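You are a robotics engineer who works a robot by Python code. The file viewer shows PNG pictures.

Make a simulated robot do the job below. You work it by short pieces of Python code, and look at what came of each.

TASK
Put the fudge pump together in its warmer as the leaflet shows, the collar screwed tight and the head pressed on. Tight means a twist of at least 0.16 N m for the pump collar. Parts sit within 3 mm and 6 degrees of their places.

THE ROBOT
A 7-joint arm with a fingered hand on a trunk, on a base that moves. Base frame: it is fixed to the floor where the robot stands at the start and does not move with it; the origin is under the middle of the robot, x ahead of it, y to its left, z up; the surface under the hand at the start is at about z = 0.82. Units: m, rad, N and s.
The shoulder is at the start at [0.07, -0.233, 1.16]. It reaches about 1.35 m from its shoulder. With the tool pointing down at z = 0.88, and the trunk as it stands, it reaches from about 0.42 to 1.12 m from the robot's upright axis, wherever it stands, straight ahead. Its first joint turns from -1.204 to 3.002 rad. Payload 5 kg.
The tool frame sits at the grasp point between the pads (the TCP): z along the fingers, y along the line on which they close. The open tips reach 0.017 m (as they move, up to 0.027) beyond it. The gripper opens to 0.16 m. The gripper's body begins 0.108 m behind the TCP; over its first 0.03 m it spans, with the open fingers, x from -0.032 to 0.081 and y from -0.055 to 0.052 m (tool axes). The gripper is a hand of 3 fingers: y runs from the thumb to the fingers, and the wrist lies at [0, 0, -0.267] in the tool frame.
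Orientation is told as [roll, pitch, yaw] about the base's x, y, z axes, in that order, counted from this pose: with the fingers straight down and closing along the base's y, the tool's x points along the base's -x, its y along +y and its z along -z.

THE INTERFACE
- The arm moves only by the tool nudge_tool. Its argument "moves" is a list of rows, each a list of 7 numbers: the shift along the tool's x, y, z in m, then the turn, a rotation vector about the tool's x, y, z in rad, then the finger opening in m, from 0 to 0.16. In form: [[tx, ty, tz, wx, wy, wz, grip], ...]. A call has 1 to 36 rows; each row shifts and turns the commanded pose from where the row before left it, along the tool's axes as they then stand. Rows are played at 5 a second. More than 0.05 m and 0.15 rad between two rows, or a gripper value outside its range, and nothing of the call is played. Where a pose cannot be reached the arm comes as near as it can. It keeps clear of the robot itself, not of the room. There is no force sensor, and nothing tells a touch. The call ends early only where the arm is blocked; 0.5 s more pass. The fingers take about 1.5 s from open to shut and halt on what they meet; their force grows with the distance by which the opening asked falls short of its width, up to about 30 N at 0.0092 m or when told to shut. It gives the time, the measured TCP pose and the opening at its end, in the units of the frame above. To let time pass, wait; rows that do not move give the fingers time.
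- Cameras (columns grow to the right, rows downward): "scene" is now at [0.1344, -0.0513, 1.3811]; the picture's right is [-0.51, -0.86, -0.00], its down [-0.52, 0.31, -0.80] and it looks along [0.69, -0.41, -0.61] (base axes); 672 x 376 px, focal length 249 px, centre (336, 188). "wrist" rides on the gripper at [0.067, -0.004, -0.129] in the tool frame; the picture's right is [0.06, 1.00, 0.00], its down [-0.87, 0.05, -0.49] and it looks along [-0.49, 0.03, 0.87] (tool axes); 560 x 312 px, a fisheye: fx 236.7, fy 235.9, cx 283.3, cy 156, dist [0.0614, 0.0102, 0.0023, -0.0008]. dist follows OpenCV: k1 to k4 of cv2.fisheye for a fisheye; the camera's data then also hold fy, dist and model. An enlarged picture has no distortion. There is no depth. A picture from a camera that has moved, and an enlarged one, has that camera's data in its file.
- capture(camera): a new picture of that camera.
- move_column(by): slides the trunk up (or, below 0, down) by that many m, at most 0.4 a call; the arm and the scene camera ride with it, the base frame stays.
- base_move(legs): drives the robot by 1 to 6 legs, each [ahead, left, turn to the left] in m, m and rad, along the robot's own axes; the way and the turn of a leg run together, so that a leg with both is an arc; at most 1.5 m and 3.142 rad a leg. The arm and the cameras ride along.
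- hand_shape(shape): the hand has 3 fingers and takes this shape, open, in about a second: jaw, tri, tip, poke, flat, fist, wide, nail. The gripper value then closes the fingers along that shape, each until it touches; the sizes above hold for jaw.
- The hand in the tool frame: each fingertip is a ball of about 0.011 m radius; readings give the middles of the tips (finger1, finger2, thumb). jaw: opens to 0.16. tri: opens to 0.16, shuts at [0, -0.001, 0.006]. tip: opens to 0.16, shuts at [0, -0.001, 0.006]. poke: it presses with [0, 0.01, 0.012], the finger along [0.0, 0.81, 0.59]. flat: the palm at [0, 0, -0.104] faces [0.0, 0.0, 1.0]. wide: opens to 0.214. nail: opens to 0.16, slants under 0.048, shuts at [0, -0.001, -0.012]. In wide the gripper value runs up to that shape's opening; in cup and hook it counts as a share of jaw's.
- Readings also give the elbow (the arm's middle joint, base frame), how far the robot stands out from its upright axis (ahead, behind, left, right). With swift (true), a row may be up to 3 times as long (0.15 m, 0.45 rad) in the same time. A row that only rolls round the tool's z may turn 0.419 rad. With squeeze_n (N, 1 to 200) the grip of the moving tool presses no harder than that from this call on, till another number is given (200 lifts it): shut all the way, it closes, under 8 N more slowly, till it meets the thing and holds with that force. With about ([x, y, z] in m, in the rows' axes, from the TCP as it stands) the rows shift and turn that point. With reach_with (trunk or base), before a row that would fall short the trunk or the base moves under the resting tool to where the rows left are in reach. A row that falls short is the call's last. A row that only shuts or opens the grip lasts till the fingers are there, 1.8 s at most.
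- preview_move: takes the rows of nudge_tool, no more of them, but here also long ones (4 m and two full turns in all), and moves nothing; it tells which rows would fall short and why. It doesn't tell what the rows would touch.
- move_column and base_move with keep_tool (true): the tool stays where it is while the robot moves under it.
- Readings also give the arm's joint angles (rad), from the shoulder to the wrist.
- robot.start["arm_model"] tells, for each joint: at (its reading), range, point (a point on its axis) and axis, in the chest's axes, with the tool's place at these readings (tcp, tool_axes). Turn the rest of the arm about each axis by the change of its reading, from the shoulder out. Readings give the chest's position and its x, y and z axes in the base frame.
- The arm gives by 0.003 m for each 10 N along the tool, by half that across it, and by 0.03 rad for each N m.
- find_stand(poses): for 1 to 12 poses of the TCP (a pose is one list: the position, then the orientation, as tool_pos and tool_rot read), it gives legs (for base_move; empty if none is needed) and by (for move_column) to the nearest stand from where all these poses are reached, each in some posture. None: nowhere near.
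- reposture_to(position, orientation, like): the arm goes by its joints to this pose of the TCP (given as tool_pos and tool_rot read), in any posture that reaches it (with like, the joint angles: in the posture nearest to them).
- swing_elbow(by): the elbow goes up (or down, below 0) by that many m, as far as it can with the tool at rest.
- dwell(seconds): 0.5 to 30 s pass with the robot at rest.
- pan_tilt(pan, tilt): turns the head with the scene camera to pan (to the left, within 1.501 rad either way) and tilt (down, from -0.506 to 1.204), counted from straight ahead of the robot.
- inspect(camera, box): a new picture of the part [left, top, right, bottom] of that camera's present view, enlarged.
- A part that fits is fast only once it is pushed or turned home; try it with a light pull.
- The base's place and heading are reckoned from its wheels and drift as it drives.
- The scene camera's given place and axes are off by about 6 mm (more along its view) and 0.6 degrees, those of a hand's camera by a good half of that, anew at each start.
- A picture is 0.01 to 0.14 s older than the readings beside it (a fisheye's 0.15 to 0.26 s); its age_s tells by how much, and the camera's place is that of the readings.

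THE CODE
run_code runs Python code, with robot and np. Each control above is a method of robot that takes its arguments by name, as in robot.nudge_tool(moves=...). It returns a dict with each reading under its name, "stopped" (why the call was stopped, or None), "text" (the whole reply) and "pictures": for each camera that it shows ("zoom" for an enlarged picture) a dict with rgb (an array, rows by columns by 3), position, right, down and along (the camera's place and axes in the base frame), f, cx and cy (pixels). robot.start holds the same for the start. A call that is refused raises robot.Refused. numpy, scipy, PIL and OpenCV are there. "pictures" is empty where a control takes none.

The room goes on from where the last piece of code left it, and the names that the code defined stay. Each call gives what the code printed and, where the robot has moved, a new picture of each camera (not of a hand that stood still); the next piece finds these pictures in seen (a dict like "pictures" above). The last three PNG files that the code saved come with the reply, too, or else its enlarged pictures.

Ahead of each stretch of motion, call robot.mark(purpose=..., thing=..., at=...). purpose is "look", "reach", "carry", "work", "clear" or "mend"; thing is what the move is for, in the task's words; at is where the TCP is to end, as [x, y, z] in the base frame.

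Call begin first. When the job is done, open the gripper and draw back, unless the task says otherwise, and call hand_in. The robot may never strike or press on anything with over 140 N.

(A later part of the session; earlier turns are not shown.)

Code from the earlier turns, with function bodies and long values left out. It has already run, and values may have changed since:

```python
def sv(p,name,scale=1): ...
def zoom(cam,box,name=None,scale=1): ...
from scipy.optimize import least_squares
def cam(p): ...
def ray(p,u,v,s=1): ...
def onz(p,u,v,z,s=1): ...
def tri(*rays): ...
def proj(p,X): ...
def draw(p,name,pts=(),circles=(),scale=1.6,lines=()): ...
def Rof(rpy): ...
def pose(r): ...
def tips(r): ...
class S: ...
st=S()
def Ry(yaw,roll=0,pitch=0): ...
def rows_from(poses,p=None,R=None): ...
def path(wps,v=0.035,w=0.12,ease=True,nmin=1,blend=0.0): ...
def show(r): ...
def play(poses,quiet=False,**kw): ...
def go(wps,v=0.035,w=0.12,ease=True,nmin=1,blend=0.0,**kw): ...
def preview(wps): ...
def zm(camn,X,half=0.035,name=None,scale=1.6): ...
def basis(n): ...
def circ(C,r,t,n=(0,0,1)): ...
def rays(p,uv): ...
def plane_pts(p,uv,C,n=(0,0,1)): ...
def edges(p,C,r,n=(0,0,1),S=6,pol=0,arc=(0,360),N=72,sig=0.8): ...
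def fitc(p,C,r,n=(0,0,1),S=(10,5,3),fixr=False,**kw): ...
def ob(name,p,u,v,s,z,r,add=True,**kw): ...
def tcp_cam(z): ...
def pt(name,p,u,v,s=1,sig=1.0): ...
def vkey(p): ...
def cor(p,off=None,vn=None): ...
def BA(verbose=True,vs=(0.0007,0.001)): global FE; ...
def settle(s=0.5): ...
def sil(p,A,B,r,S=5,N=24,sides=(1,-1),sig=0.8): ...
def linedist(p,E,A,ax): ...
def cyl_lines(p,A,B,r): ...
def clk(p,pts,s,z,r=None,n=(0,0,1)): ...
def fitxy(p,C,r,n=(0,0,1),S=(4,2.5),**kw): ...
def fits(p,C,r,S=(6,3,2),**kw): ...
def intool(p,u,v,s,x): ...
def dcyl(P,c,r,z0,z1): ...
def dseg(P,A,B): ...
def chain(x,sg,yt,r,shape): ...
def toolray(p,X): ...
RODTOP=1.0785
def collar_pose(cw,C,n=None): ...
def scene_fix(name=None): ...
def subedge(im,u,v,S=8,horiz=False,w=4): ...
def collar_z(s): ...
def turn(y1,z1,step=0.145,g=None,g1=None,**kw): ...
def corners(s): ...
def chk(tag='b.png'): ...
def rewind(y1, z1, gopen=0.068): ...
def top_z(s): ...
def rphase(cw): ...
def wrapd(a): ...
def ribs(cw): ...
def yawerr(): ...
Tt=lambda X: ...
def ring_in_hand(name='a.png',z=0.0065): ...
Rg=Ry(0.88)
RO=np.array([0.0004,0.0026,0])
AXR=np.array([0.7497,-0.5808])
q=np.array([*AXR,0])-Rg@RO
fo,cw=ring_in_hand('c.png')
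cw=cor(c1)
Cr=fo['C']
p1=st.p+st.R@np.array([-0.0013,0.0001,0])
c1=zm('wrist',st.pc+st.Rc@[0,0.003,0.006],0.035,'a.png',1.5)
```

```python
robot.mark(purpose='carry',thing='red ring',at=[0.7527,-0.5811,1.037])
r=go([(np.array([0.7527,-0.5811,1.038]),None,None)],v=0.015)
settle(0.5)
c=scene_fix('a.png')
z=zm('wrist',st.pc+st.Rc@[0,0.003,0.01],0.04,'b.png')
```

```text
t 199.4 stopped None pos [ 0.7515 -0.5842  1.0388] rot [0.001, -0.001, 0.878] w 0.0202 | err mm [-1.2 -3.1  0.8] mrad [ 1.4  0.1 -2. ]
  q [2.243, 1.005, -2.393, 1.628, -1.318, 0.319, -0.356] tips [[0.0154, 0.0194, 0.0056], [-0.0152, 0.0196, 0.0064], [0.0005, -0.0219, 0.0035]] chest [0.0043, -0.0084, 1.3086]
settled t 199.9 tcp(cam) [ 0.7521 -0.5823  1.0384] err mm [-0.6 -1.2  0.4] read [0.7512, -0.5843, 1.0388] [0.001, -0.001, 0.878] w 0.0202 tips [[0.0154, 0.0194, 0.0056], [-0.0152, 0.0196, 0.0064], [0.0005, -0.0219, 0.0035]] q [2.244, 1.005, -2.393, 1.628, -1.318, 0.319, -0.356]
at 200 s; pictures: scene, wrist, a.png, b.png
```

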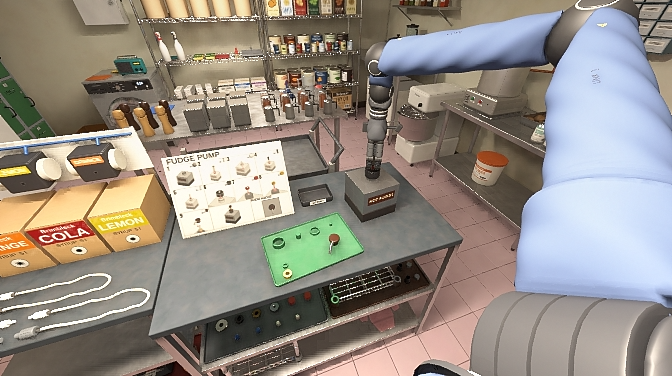

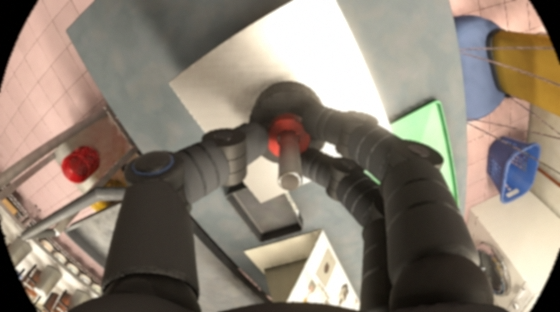

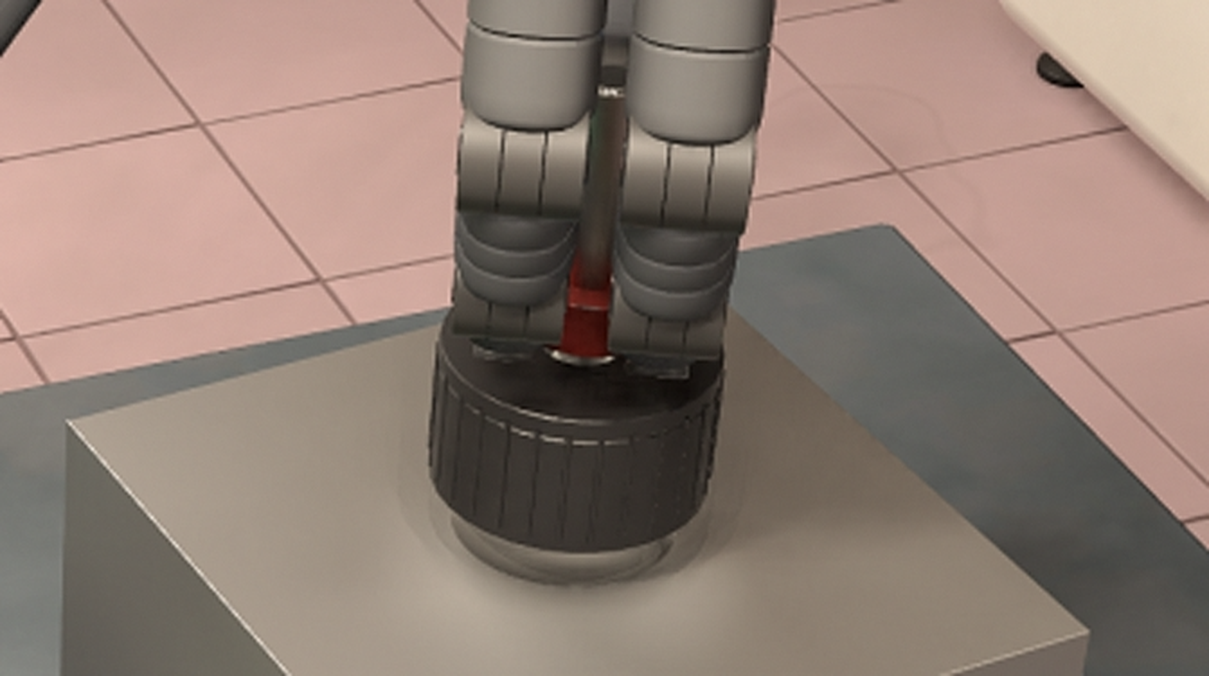

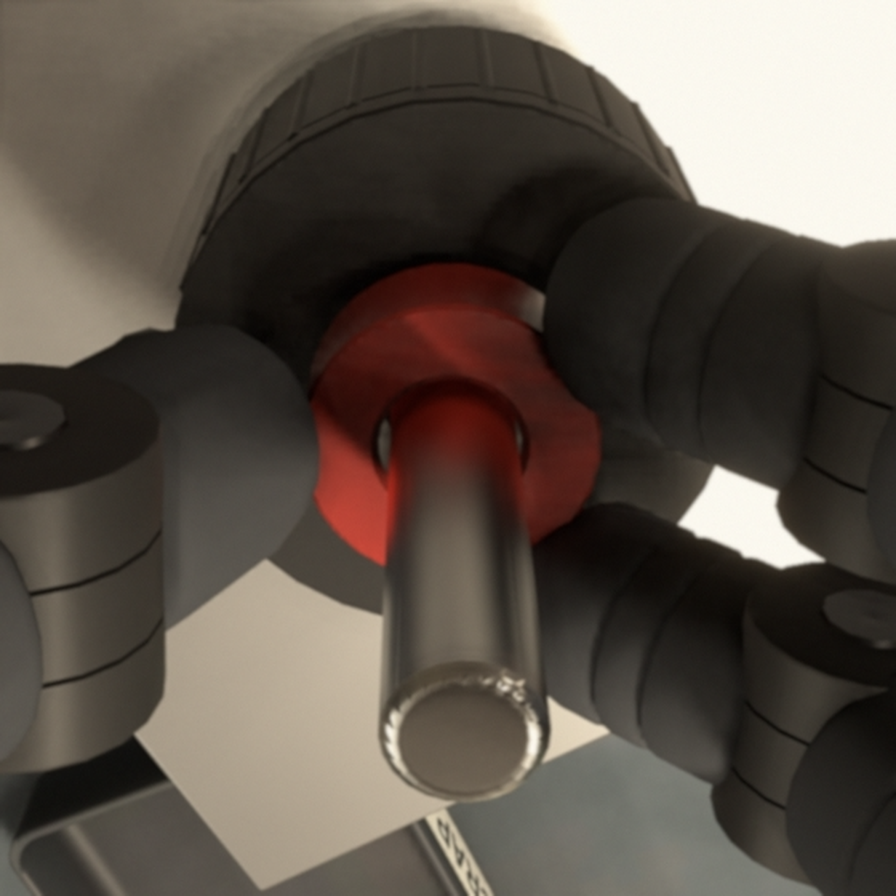

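```python
robot.mark(purpose='carry',thing='red ring',at=[0.7527,-0.5811,1.0355])
play([(np.array([0.7527,-0.5811,1.0355]),st.R,0.0)],quiet=True)
robot.mark(purpose='clear',thing='red ring',at=[0.7527,-0.5811,1.112])
play([(st.p,st.R,0.034)],quiet=True)
r=go([(np.array([0.7527,-0.5811,1.112]),None,0.034)],v=0.03)
print(r['width'])
c=scene_fix('a.png')
```

```text
t 202.9 stopped None pos [ 0.7509 -0.5841  1.1126] rot [-0.001, -0.001, 0.878] w 0.0343 | err mm [-1.8 -3.   0.6] mrad [ 0.1 -1.4 -2. ]
  q [2.328, 0.988, -2.375, 1.604, -1.417, 0.375, -0.394] tips [[0.0152, 0.0275, 0.0053], [-0.0151, 0.0265, 0.0057], [-0.0003, -0.0296, 0.0053]] chest [0.0043, -0.0064, 1.3091]
0.0343
at 203 s; pictures: scene, wrist, a.png
```

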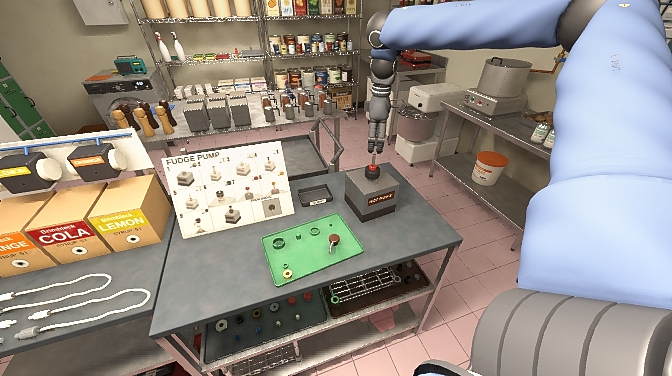

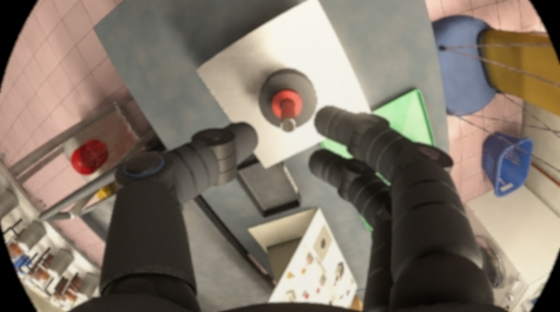

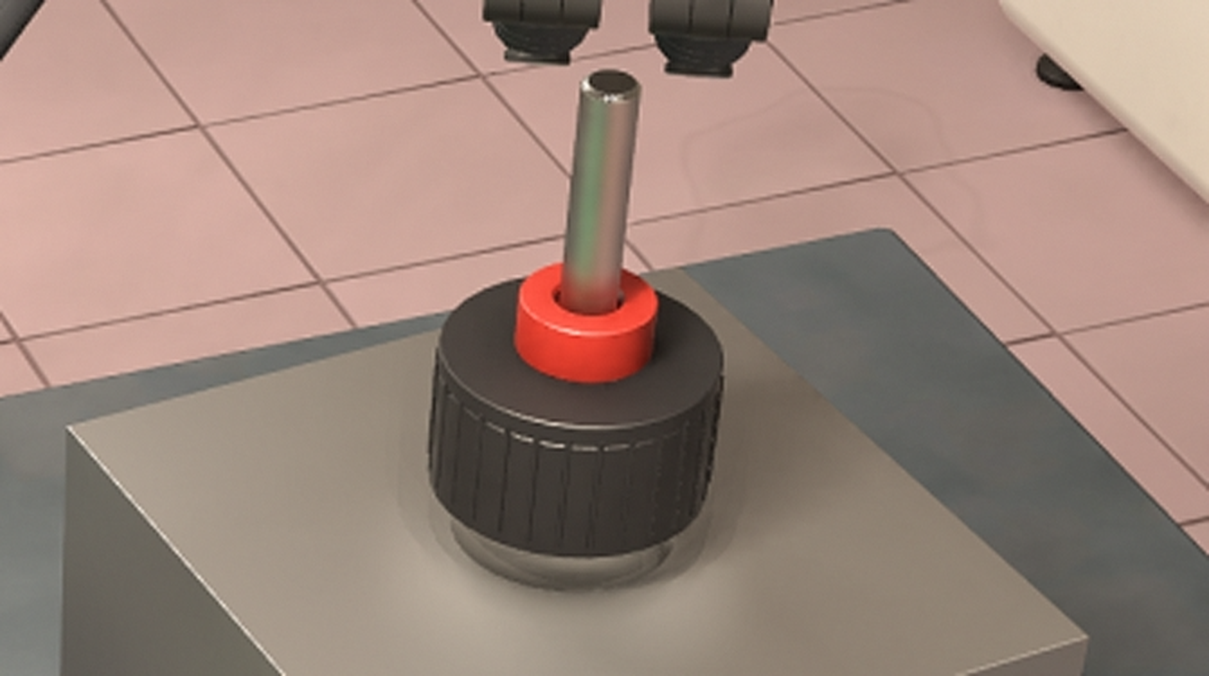

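```python
z=robot.inspect(camera='scene',box=[168,180,300,240])['pictures']['zoom']; sv(z,'a.png',1.8)
z=zm('scene',np.array([0.6105,-0.1525,0.8365]),0.05,'b.png')
zy=cor(z)
zh=zm('scene',np.array([0.64,-0.34,0.85]),0.05,'c.png')
f=fitc(zy,np.array([0.6105,-0.1525,0.8365]),0.0073,S=(14,5,2),pol=1); print(f['C'],f['r'],f['rms'])
```

```text
[ 0.6128 -0.1523  0.8365] 0.006548435073327392 0.2171004397920709
at 203 s; pictures: a.png, b.png, c.png
```

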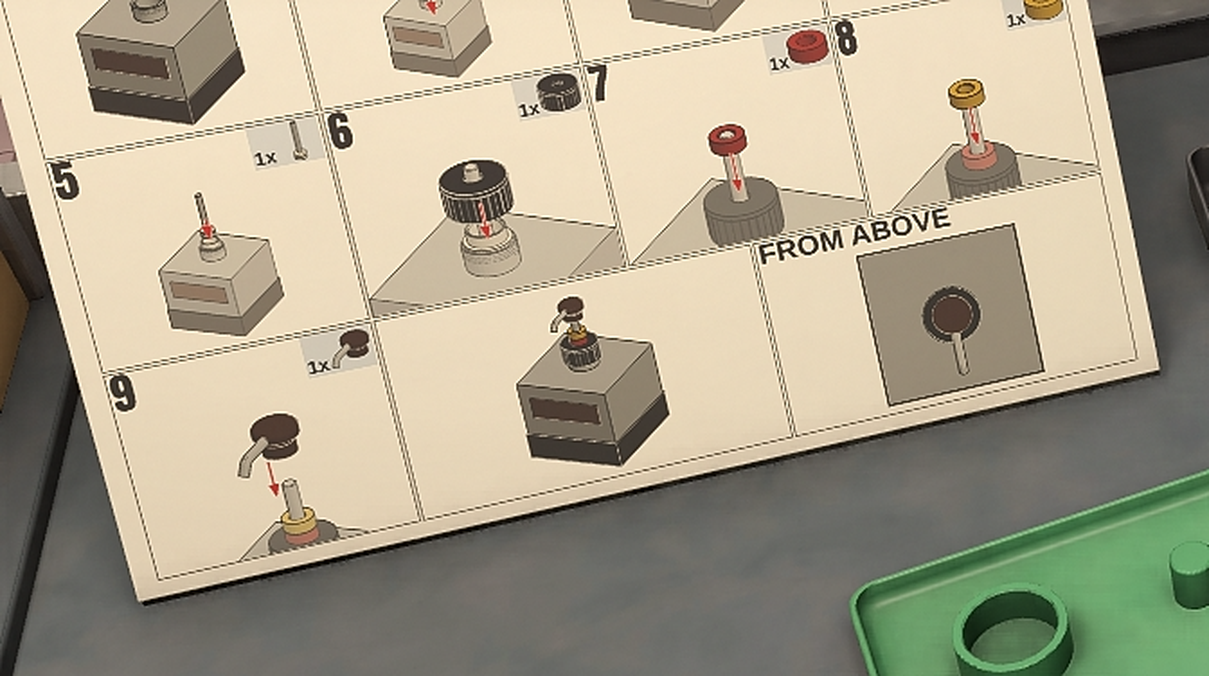

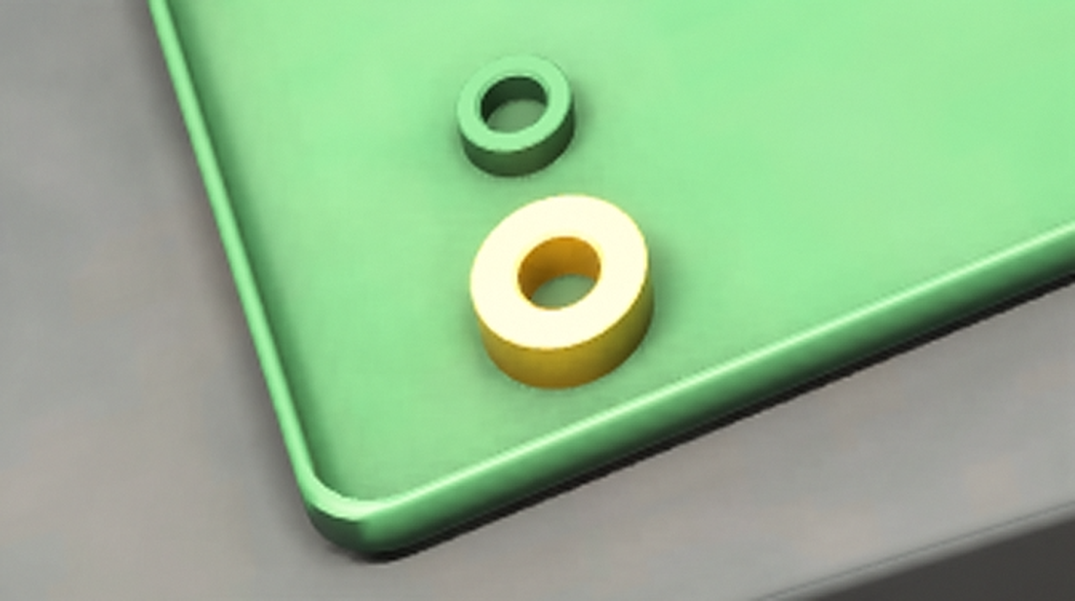

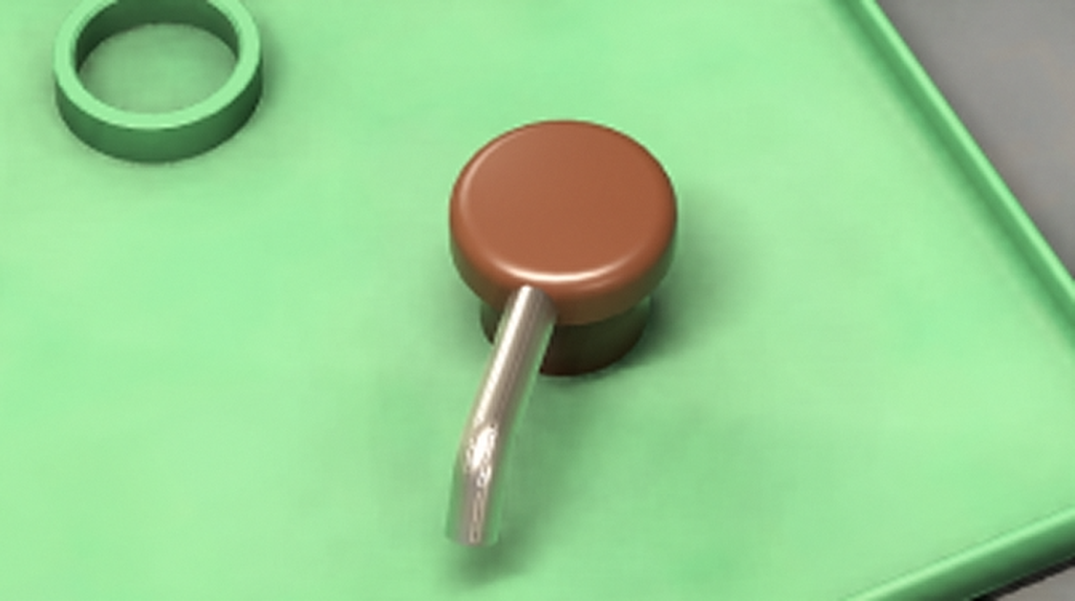

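```python
yaw=-0.22
Rr=Ry(yaw)
Y=np.array([0.6113,-0.1527,0.861])
T=Y-Rr@np.array([0,0.005,0]); print(T)
wps=[(np.array([0.68,-0.40,1.07]),Ry(0.4),0.032),(T+[0,0,0.06],Rr,0.029),(T,Rr,0.029)]
robot.mark(purpose='reach',thing='yellow ring',at=[float(T[0]),float(T[1]),0.842])
P=path(wps,0.04,0.12,True,1,0.04)
print(len(P)); print(np.round([p[0] for p in P],3))
pv=robot.preview_move(moves=rows_from(P)); print(pv['text'][:400])
```

```text
[ 0.6102 -0.1576  0.861 ]
16
[[ 0.745 -0.562  1.108]
 [ 0.731 -0.528  1.1  ]
 [ 0.718 -0.494  1.092]
 [ 0.704 -0.46   1.084]
 [ 0.69  -0.425  1.076]
 [ 0.678 -0.392  1.065]
 [ 0.669 -0.361  1.046]
 [ 0.66  -0.33   1.027]
 [ 0.651 -0.298  1.008]
 [ 0.642 -0.267  0.988]
 [ 0.633 -0.236  0.969]
 [ 0.624 -0.205  0.95 ]
 [ 0.615 -0.173  0.931]
 [ 0.61  -0.158  0.902]
 [ 0.61  -0.158  0.874]
 [ 0.61  -0.158  0.861]]
every row is in reach
fingertips at the last pose, as now bent (base frame): [[0.601, -0.13, 0.855], [0.63, -0.136, 0.855], [0.603, -0.187, 0.856]]
at 203 s; pictures: scene, wrist
```

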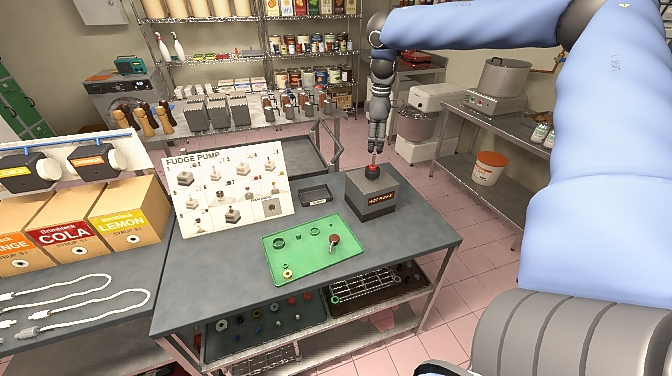

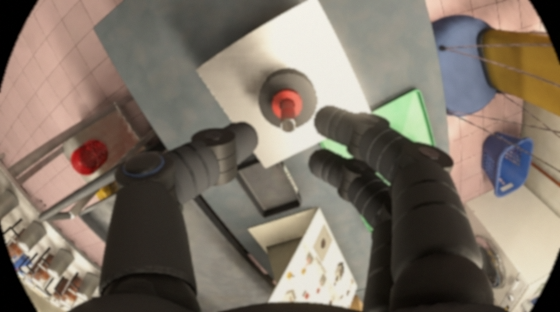

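```python
wps=[(np.array([0.715,-0.485,1.108]),Ry(0.65),0.033),(T+[0,0,0.06],Rr,0.029),(T,Rr,0.029)]
r=go(wps,v=0.04,blend=0.04)
settle(0.5)
c1=zm('wrist',np.array([0.6113,-0.1527,0.8365]),0.045); cw=cor(c1)
f=fitc(cw,np.array([0.6113,-0.1527,0.8365]),0.0068,S=(14,5,2),pol=1)
fo=fitc(cw,f['C'],0.0138,S=(5,3,2),pol=-1)
print(f['C'],f['r'],f['rms'],fo['C'],fo['r'],fo['rms'],'in tool',st.Rc.T@(fo['C']-st.pc))
draw(cw,'a.png',circles=[(f['C'],f['r']),(fo['C'],fo['r'])])
zs=zm('scene',np.array([0.6105,-0.1525,0.845]),0.05,'b.png')
```

```text
t 206.5 stopped None pos [ 0.6096 -0.1583  0.861 ] rot [-0.003, 0.002, -0.221] w 0.0305 | err mm [-0.6 -0.7  0. ] mrad [-2.5  2.6 -1. ]
  q [1.845, 0.604, -2.15, 2.147, -1.105, -0.033, 1.689] tips [[0.015, 0.0249, 0.0054], [-0.0148, 0.0264, 0.0059], [0.0003, -0.027, 0.005]] chest [0.0062, -0.0037, 1.3091]
settled t 207.0 tcp(cam) [ 0.6104 -0.1581  0.8617] err mm [ 0.2 -0.5  0.7] read [0.6096, -0.1584, 0.8614] [-0.001, 0.0, -0.221] w 0.0305 tips [[0.015, 0.0249, 0.0054], [-0.0148, 0.0264, 0.0059], [0.0003, -0.027, 0.005]] q [1.845, 0.606, -2.149, 2.149, -1.103, -0.035, 1.689]
[ 0.6107 -0.1518  0.8365] 0.006504805663145289 0.2602822356914948 [ 0.6108 -0.1518  0.8365] 0.013941020954087426 0.22746467758315858 in tool [0.001  0.0062 0.0252]
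at 207 s; pictures: scene, wrist, a.png, b.png
```

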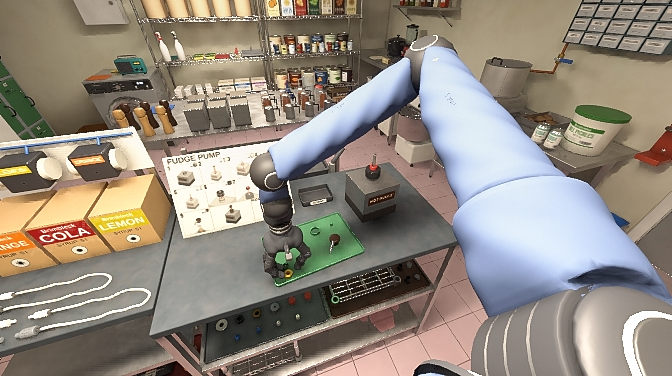

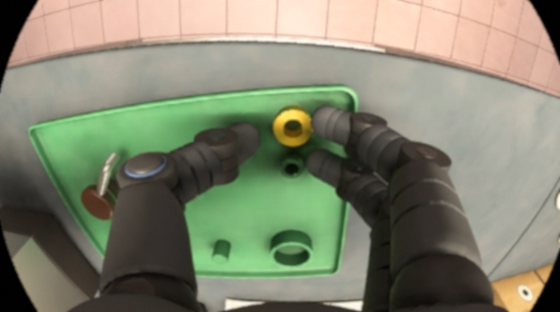

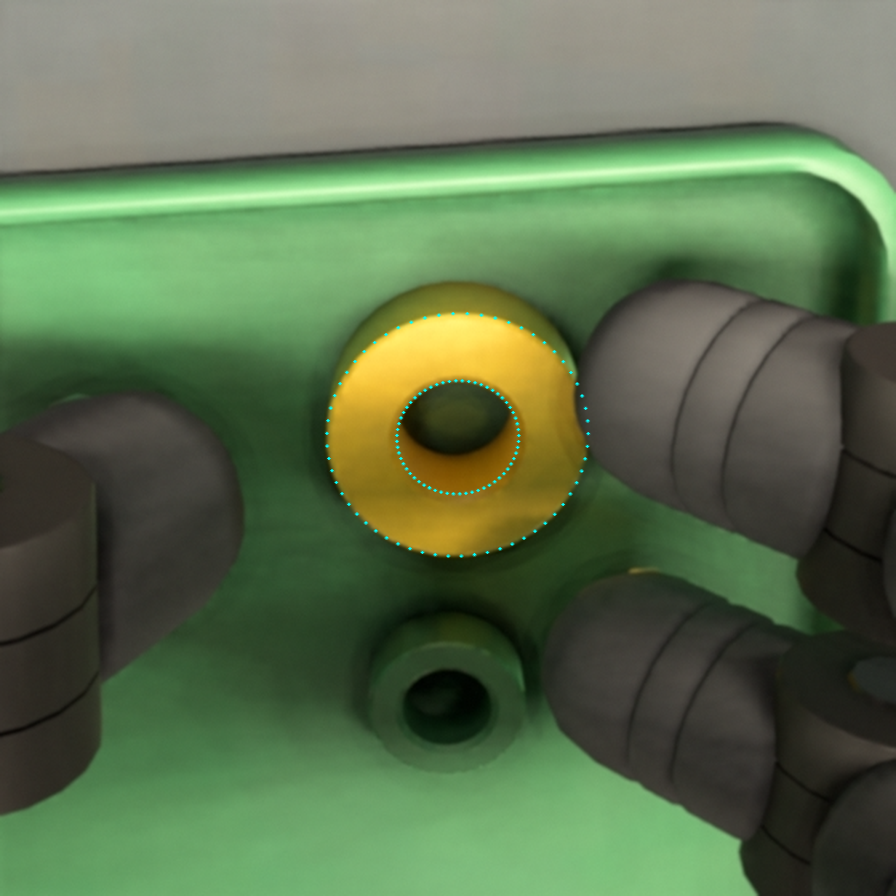

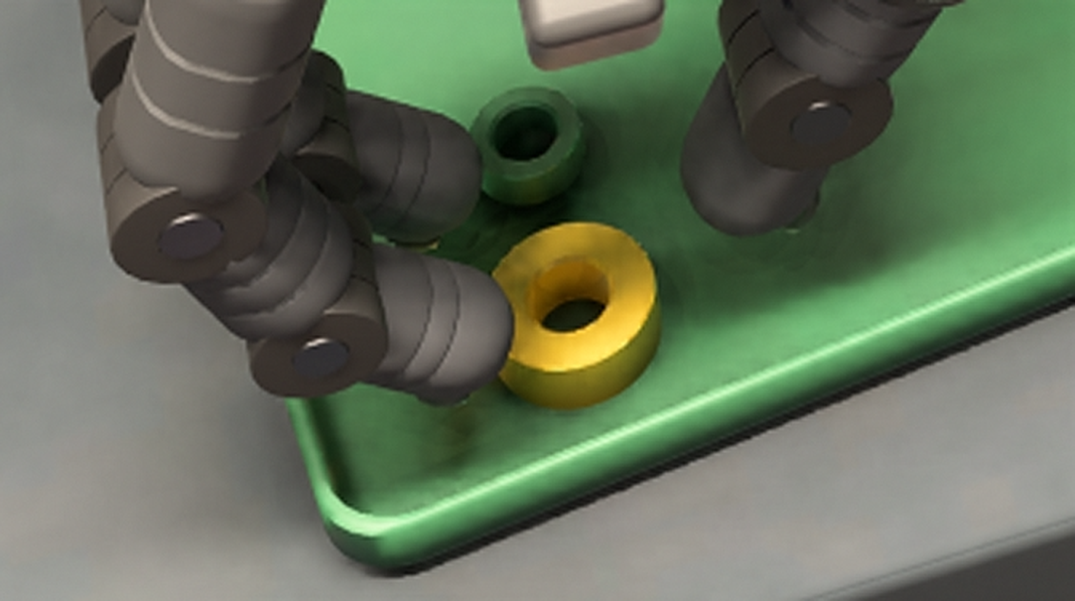

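```python
p0=st.p.copy()
d1=st.R@np.array([0.0007,0.0017,0]); d2=st.R@np.array([0.0007,-0.0013,0])
P=[(np.r_[(p0+d1)[:2],0.854],st.R,0.029),(np.r_[(p0+d1)[:2],0.848],st.R,0.029),(np.r_[(p0+(d1+d2)/2)[:2],0.8445],st.R,0.029),(np.r_[(p0+d2)[:2],0.842],st.R,0.029)]
play(P)
play([(st.p,st.R,0.0)],squeeze_n=4)
settle(0.5)
fo,cw=ring_in_hand('a.png')
zs=zm('scene',np.array([0.6105,-0.1525,0.845]),0.05,'b.png')
```

```text
t 208.2 stopped None pos [ 0.6087 -0.1607  0.8425] rot [-0.001, 0.0, -0.221] w 0.0308 | err mm [-0.5 -2.   0.5] mrad [-1.   0.2 -1. ]
  q [1.815, 0.604, -2.157, 2.136, -1.093, -0.061, 1.677] tips [[0.015, 0.0249, 0.0054], [-0.0148, 0.0264, 0.0059], [0.0003, -0.027, 0.005]] chest [0.0058, -0.0038, 1.3092]
t 208.9 stopped None pos [ 0.6092 -0.1616  0.8419] rot [-0.005, 0.0, -0.221] w 0.0191 | err mm [-0.  -2.9 -0.1] mrad [-4.9  1.1 -1. ]
  q [1.815, 0.604, -2.157, 2.135, -1.096, -0.061, 1.677] tips [[0.0153, 0.0203, 0.0052], [-0.0143, 0.0196, 0.0061], [-0.0002, -0.0221, 0.005]] chest [0.006, -0.0047, 1.3092]
settled t 209.4 tcp(cam) [ 0.6087 -0.16    0.8434] err mm [-0.6 -1.3  1.4] read [0.6095, -0.1611, 0.8418] [-0.003, 0.0, -0.221] w 0.0201 tips [[0.0153, 0.0203, 0.0052], [-0.0143, 0.0196, 0.0061], [0.0004, -0.0213, 0.0039]] q [1.815, 0.604, -2.157, 2.135, -1.094, -0.061, 1.677]
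ring in tool [0.0003 0.0025 0.0065] r 0.013897318895885613 0.3510124645918129 46 hole [-0.0002  0.0025  0.0065] 0.0070658000893565765
at 209 s; pictures: scene, wrist, a.png, b.png
```

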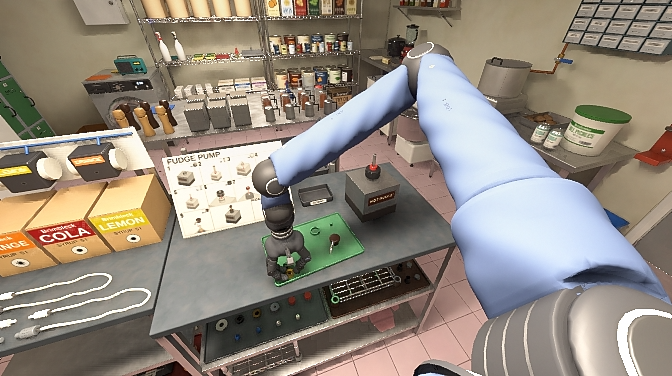

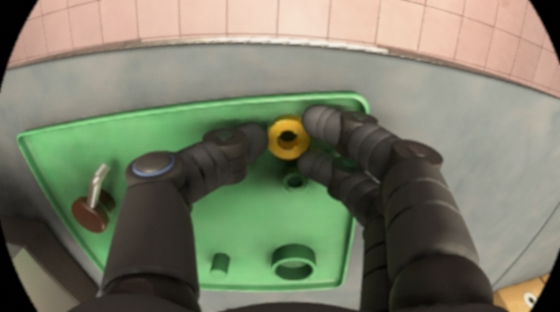

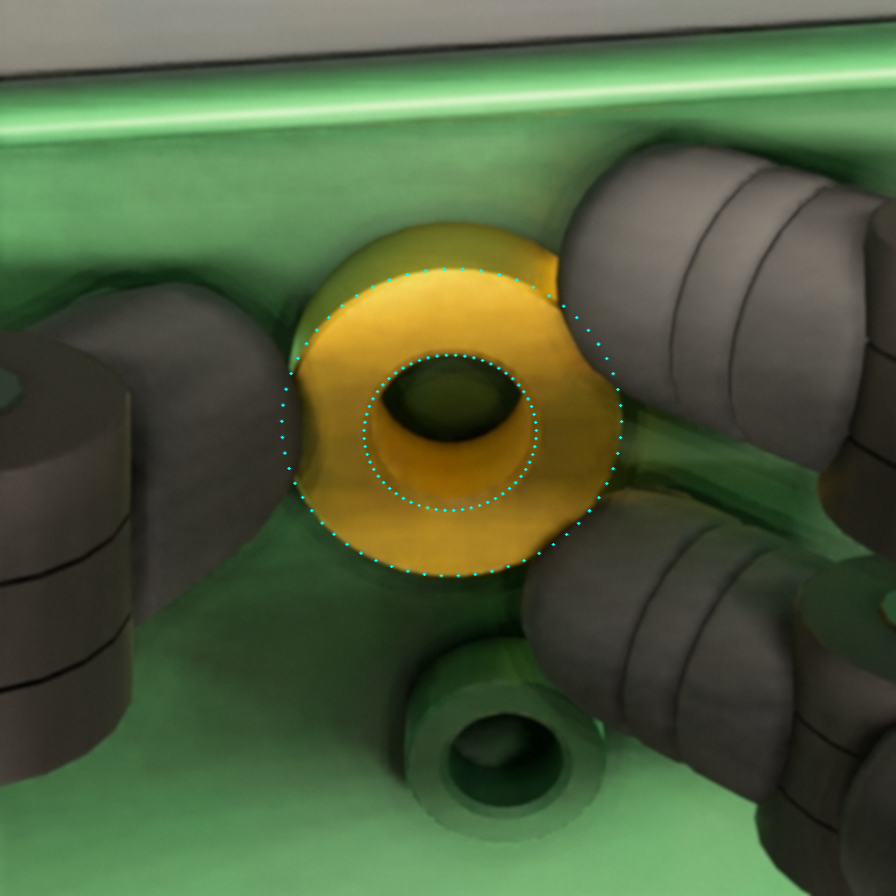

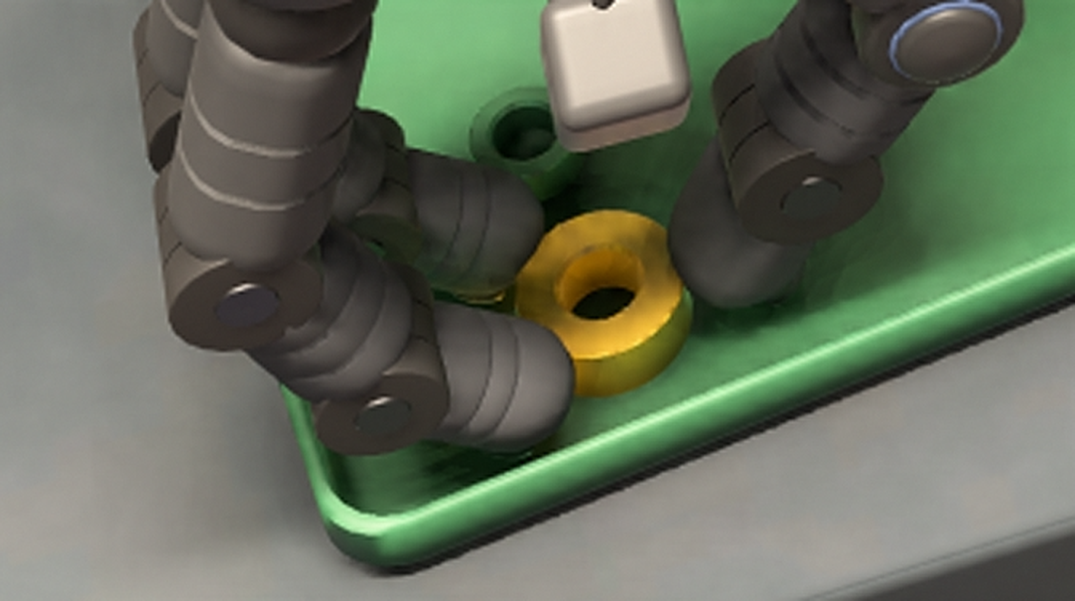

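```python
robot.mark(purpose='carry',thing='yellow ring',at=[0.7501,-0.5828,1.047])
p0=st.p.copy()
play([(p0+[0,0,dz],st.R,0.0) for dz in (0.004,0.010,0.018,0.028,0.04)])
st.pc,st.Rc=pose(st.last)
zs=zm('scene',st.p+[0,0,-0.01],0.05,'b.png')
```

```text
t 210.9 stopped None pos [ 0.6079 -0.1613  0.8812] rot [-0.001, 0.0, -0.221] w 0.0202 | err mm [-1.3 -2.6 -0.8] mrad [-1.   0.2 -1. ]
  q [1.871, 0.618, -2.133, 2.164, -1.122, -0.009, 1.695] tips [[0.0153, 0.0203, 0.0052], [-0.0143, 0.0196, 0.0061], [0.0004, -0.0213, 0.0039]] chest [0.0061, -0.0047, 1.3097]
at 211 s; pictures: scene, wrist, b.png
```

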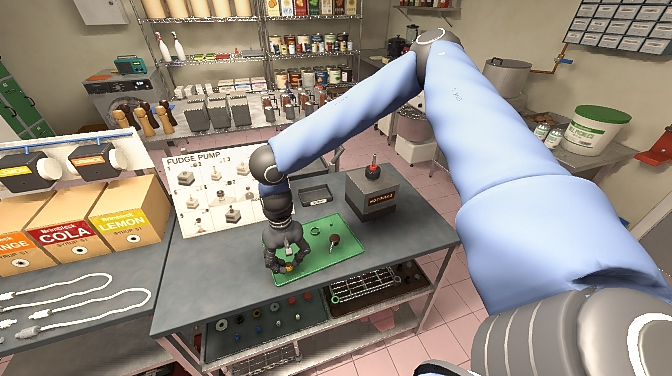

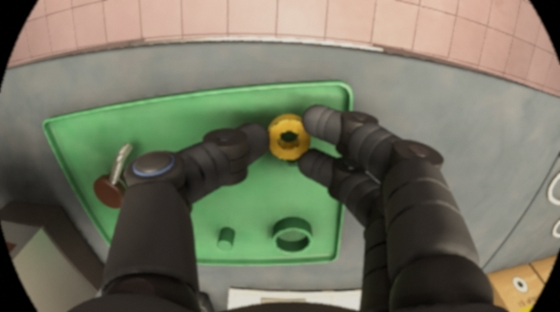

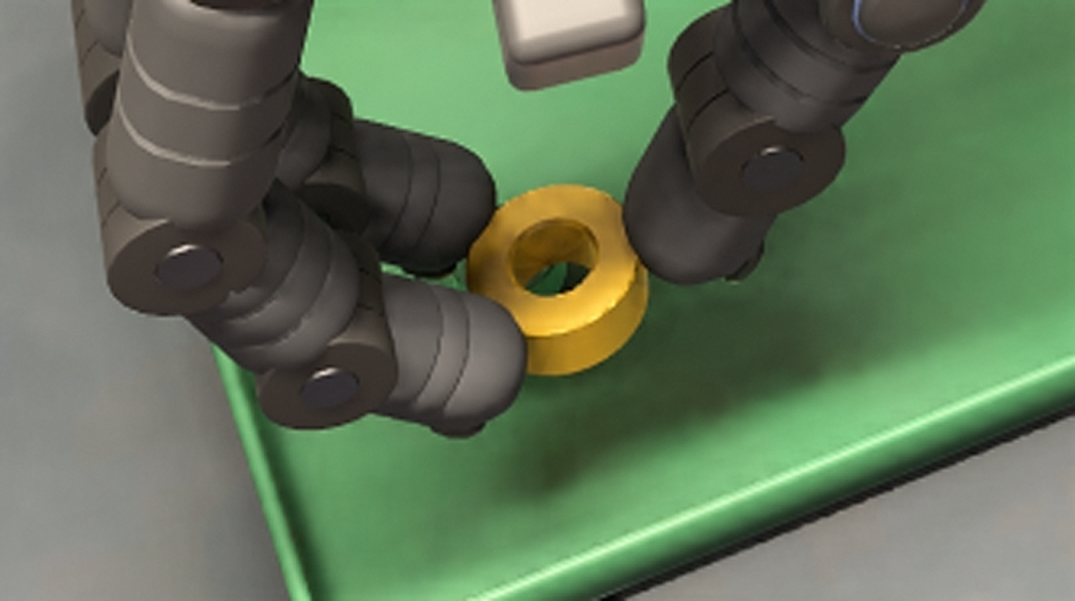

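```python
T=np.array([0.7501,-0.5820,1.102])
wps=[(np.array([0.645,-0.27,1.03]),None,None),(np.array([0.72,-0.49,1.115]),None,None),(T+[0,0,0.010],None,None),(T,None,None)]
r=go(wps,v=0.03,blend=0.03)
settle(0.5)
fo,cw=ring_in_hand('a.png')
c=scene_fix('b.png')
```

```text
t 215.4 stopped None pos [ 0.749  -0.5831  1.102 ] rot [-0.001, 0.002, -0.22] w 0.018 | err mm [-1.1 -1.1  0. ] mrad [-0.5  2.2  0. ]
  q [2.314, 0.993, -2.372, 1.609, -1.414, 0.367, 0.707] tips [[0.0154, 0.0184, 0.0059], [-0.0143, 0.0196, 0.0061], [-0.0006, -0.0212, 0.0054]] chest [0.0048, -0.0074, 1.3091]
settled t 215.9 tcp(cam) [ 0.7512 -0.5838  1.1029] err mm [ 1.1 -1.8  0.9] read [0.749, -0.5832, 1.1021] [-0.001, 0.0, -0.221] w 0.018 tips [[0.0154, 0.0184, 0.0059], [-0.0143, 0.0196, 0.0061], [-0.0006, -0.0212, 0.0054]] q [2.314, 0.993, -2.372, 1.609, -1.412, 0.365, 0.707]
ring in tool [0.0005 0.0029 0.0065] r 0.013944239174624243 0.6225262265617678 25 hole [0.0008 0.0031 0.0065] 0.006711331383570562
at 216 s; pictures: scene, wrist, a.png, b.png
```

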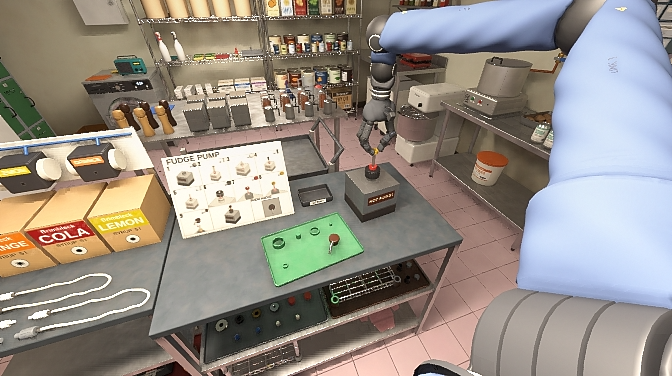

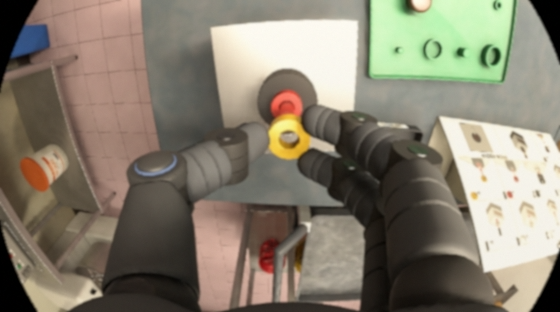

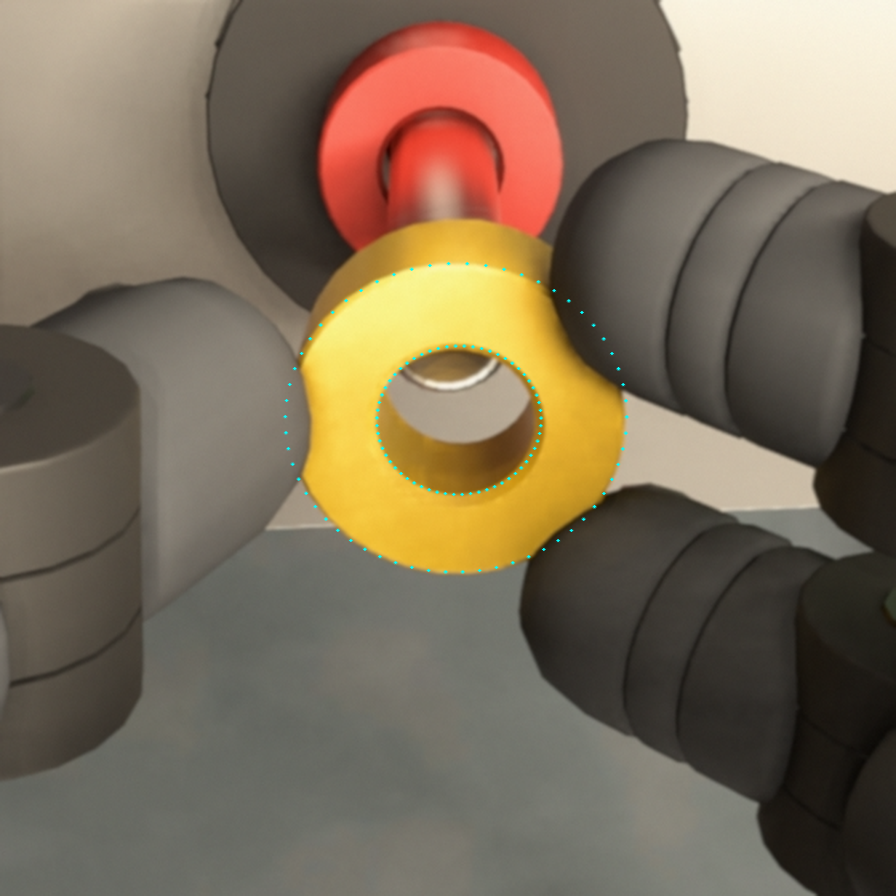

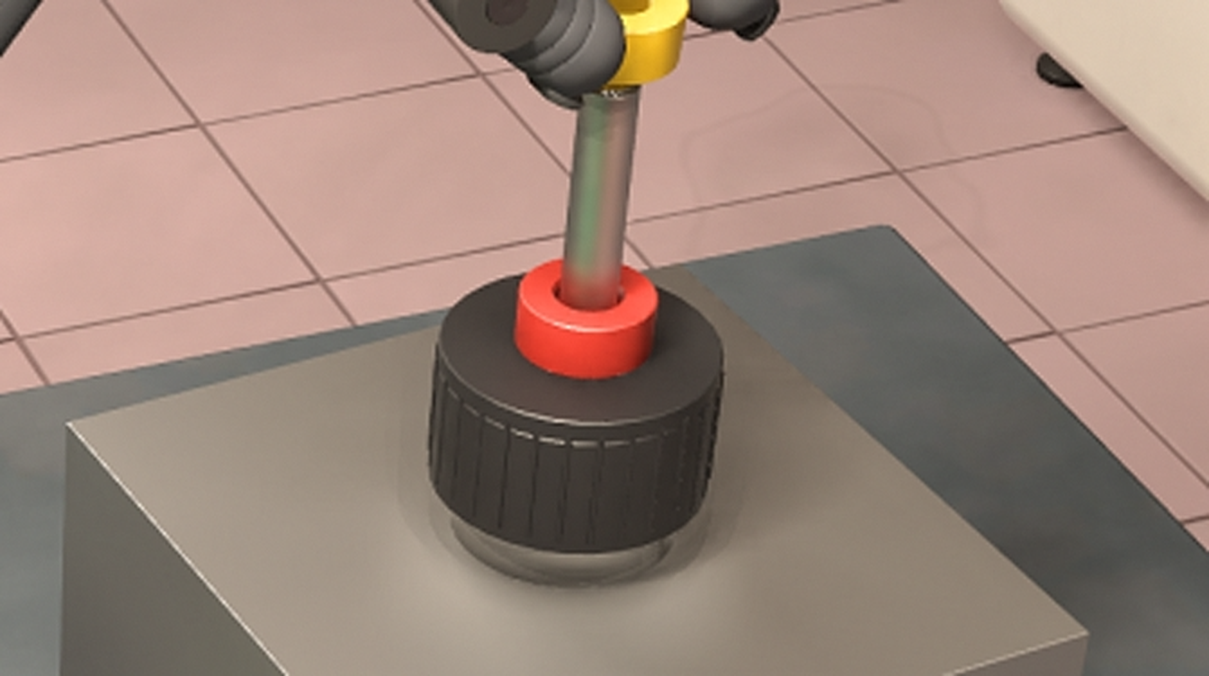

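```python
n=np.array([0,0,1.])
Cred=onz(cw,441,161,1.0285,1.6)
fr=fitc(cw,Cred,0.0138,n,S=(8,4,2),pol=-1)
frr=fitc(cw,fr['C'],0.0139,n,S=(3,2),pol=-1,fixr=True)
print('red',fr['C'],fr['r'],fr['rms'],fr['n'],'| fixr',frr['C'])
# rod top arc
Q=np.array([onz(cw,u,v,1.0775,1.6) for u,v in [(400,369),(420,386),(448,392),(476,385),(499,366)]])
so=least_squares(lambda x:np.linalg.norm(Q[:,:2]-x,axis=1)-0.0058,fr['C'][:2]); print('rod top',so.x,so.fun)
# yellow ring
Cy=onz(cw,458,419,st.pc[2]-0.0065,1.6); print('yellow top',Cy,'fit',fo['C'])
# lower hole edge
Qb=np.array([onz(cw,u,v,st.pc[2]-0.0178,1.6) for u,v in [(392,405),(420,434),(460,444),(500,431),(528,400)]])
sb=least_squares(lambda x:np.linalg.norm(Qb[:,:2]-x,axis=1)-0.0065,Cy[:2]); print('yellow hole bottom',sb.x,sb.fun)
zs=zm('scene',np.array([0.7497,-0.5808,1.075]),0.04,'b.png',2.0); cs=cor(zs)
print(zs['rgb'].shape, zs['f'])
draw(cw,'a.png',circles=[(fr['C'],fr['r']),(np.r_[so.x,1.0775],0.0058),(np.r_[sb.x,st.pc[2]-0.0178],0.0065)])
```

```text
red [ 0.7515 -0.5814  1.0285] 0.013840598804195527 0.2654481287281649 54 | fixr [ 0.7518 -0.5815  1.0277]
rod top [ 0.7512 -0.5812] [-0.0001  0.0001  0.0001 -0.     -0.0001]
yellow top [ 0.7509 -0.5806  1.0964] fit [ 0.7513 -0.5809  1.0964]
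yellow hole bottom [ 0.7522 -0.5805] [-0.      0.      0.0001 -0.0001  0.    ]
(376, 672, 3) 3990.5
at 216 s; pictures: b.png, a.png
```

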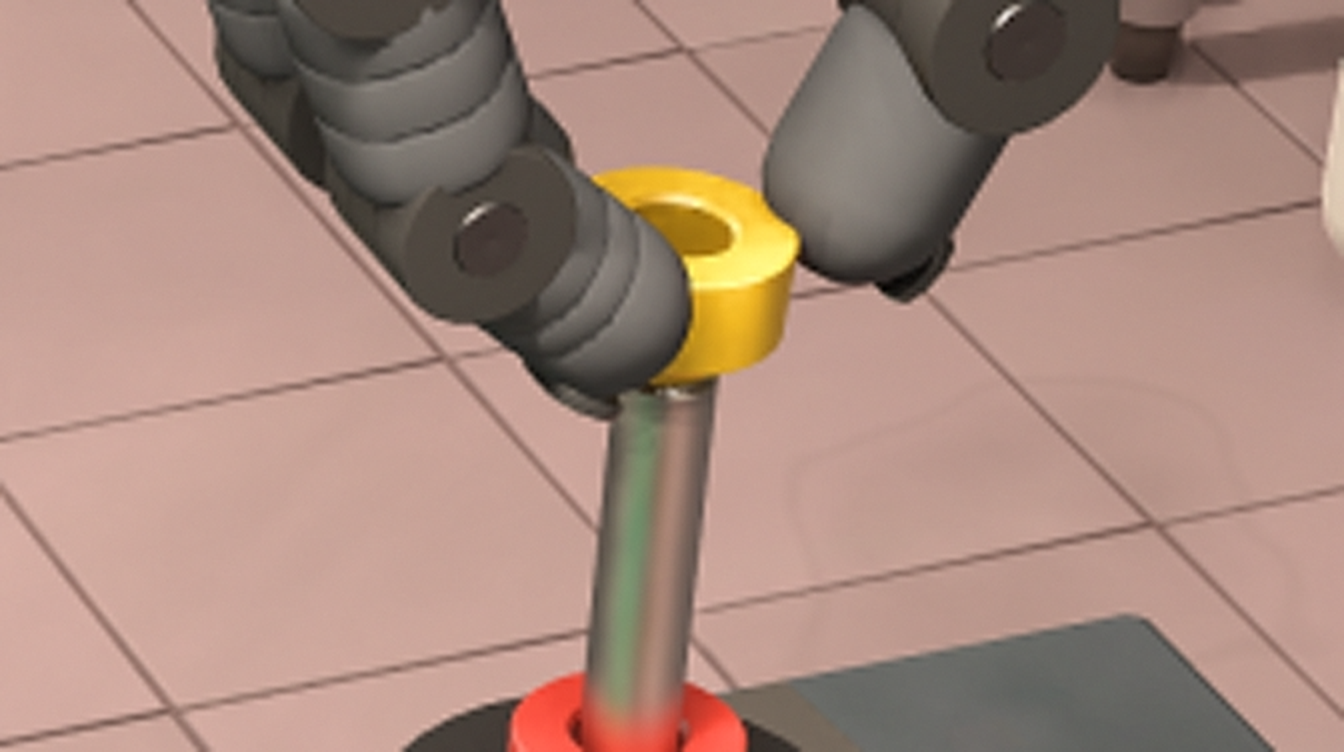

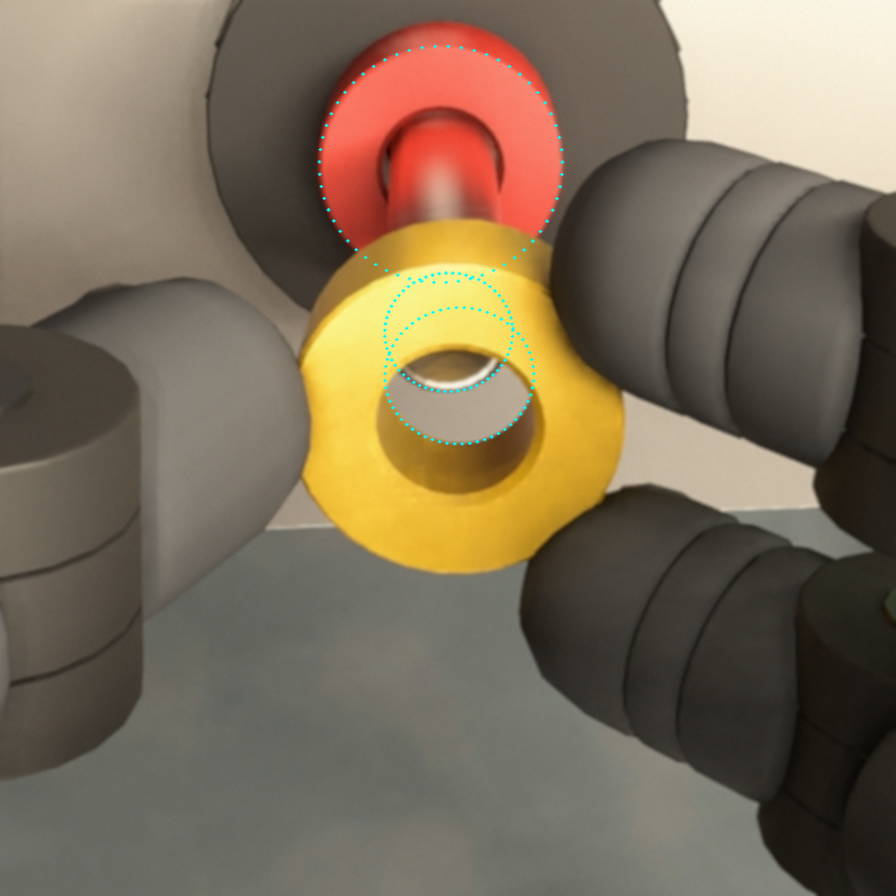

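```python
xy=st.p[:2]+np.array([-0.0005,-0.0007]); print(xy)
play([(np.r_[xy,z],st.R,0.0) for z in (1.0995,1.0965,1.0935,1.0905,1.087,1.082)])
st.pc,st.Rc=pose(st.last)
zs=zm('scene',np.array([0.7497,-0.5808,1.065]),0.04,'b.png',1.6)
z=zm('wrist',st.pc+st.Rc@[0,0.003,0.006],0.035,'a.png')
```

```text
[ 0.7496 -0.5827]
t 217.6 stopped None pos [ 0.7486 -0.5841  1.0805] rot [-0.001, 0.0, -0.221] w 0.0191 | err mm [-1.  -1.4 -1.5] mrad [-1.   0.2 -1. ]
  q [2.297, 1.0, -2.384, 1.62, -1.381, 0.351, 0.719] tips [[0.0154, 0.0184, 0.0059], [-0.0143, 0.0196, 0.0061], [-0.0006, -0.0212, 0.0054]] chest [0.0053, -0.007, 1.3094]
at 218 s; pictures: scene, wrist, b.png, a.png
```

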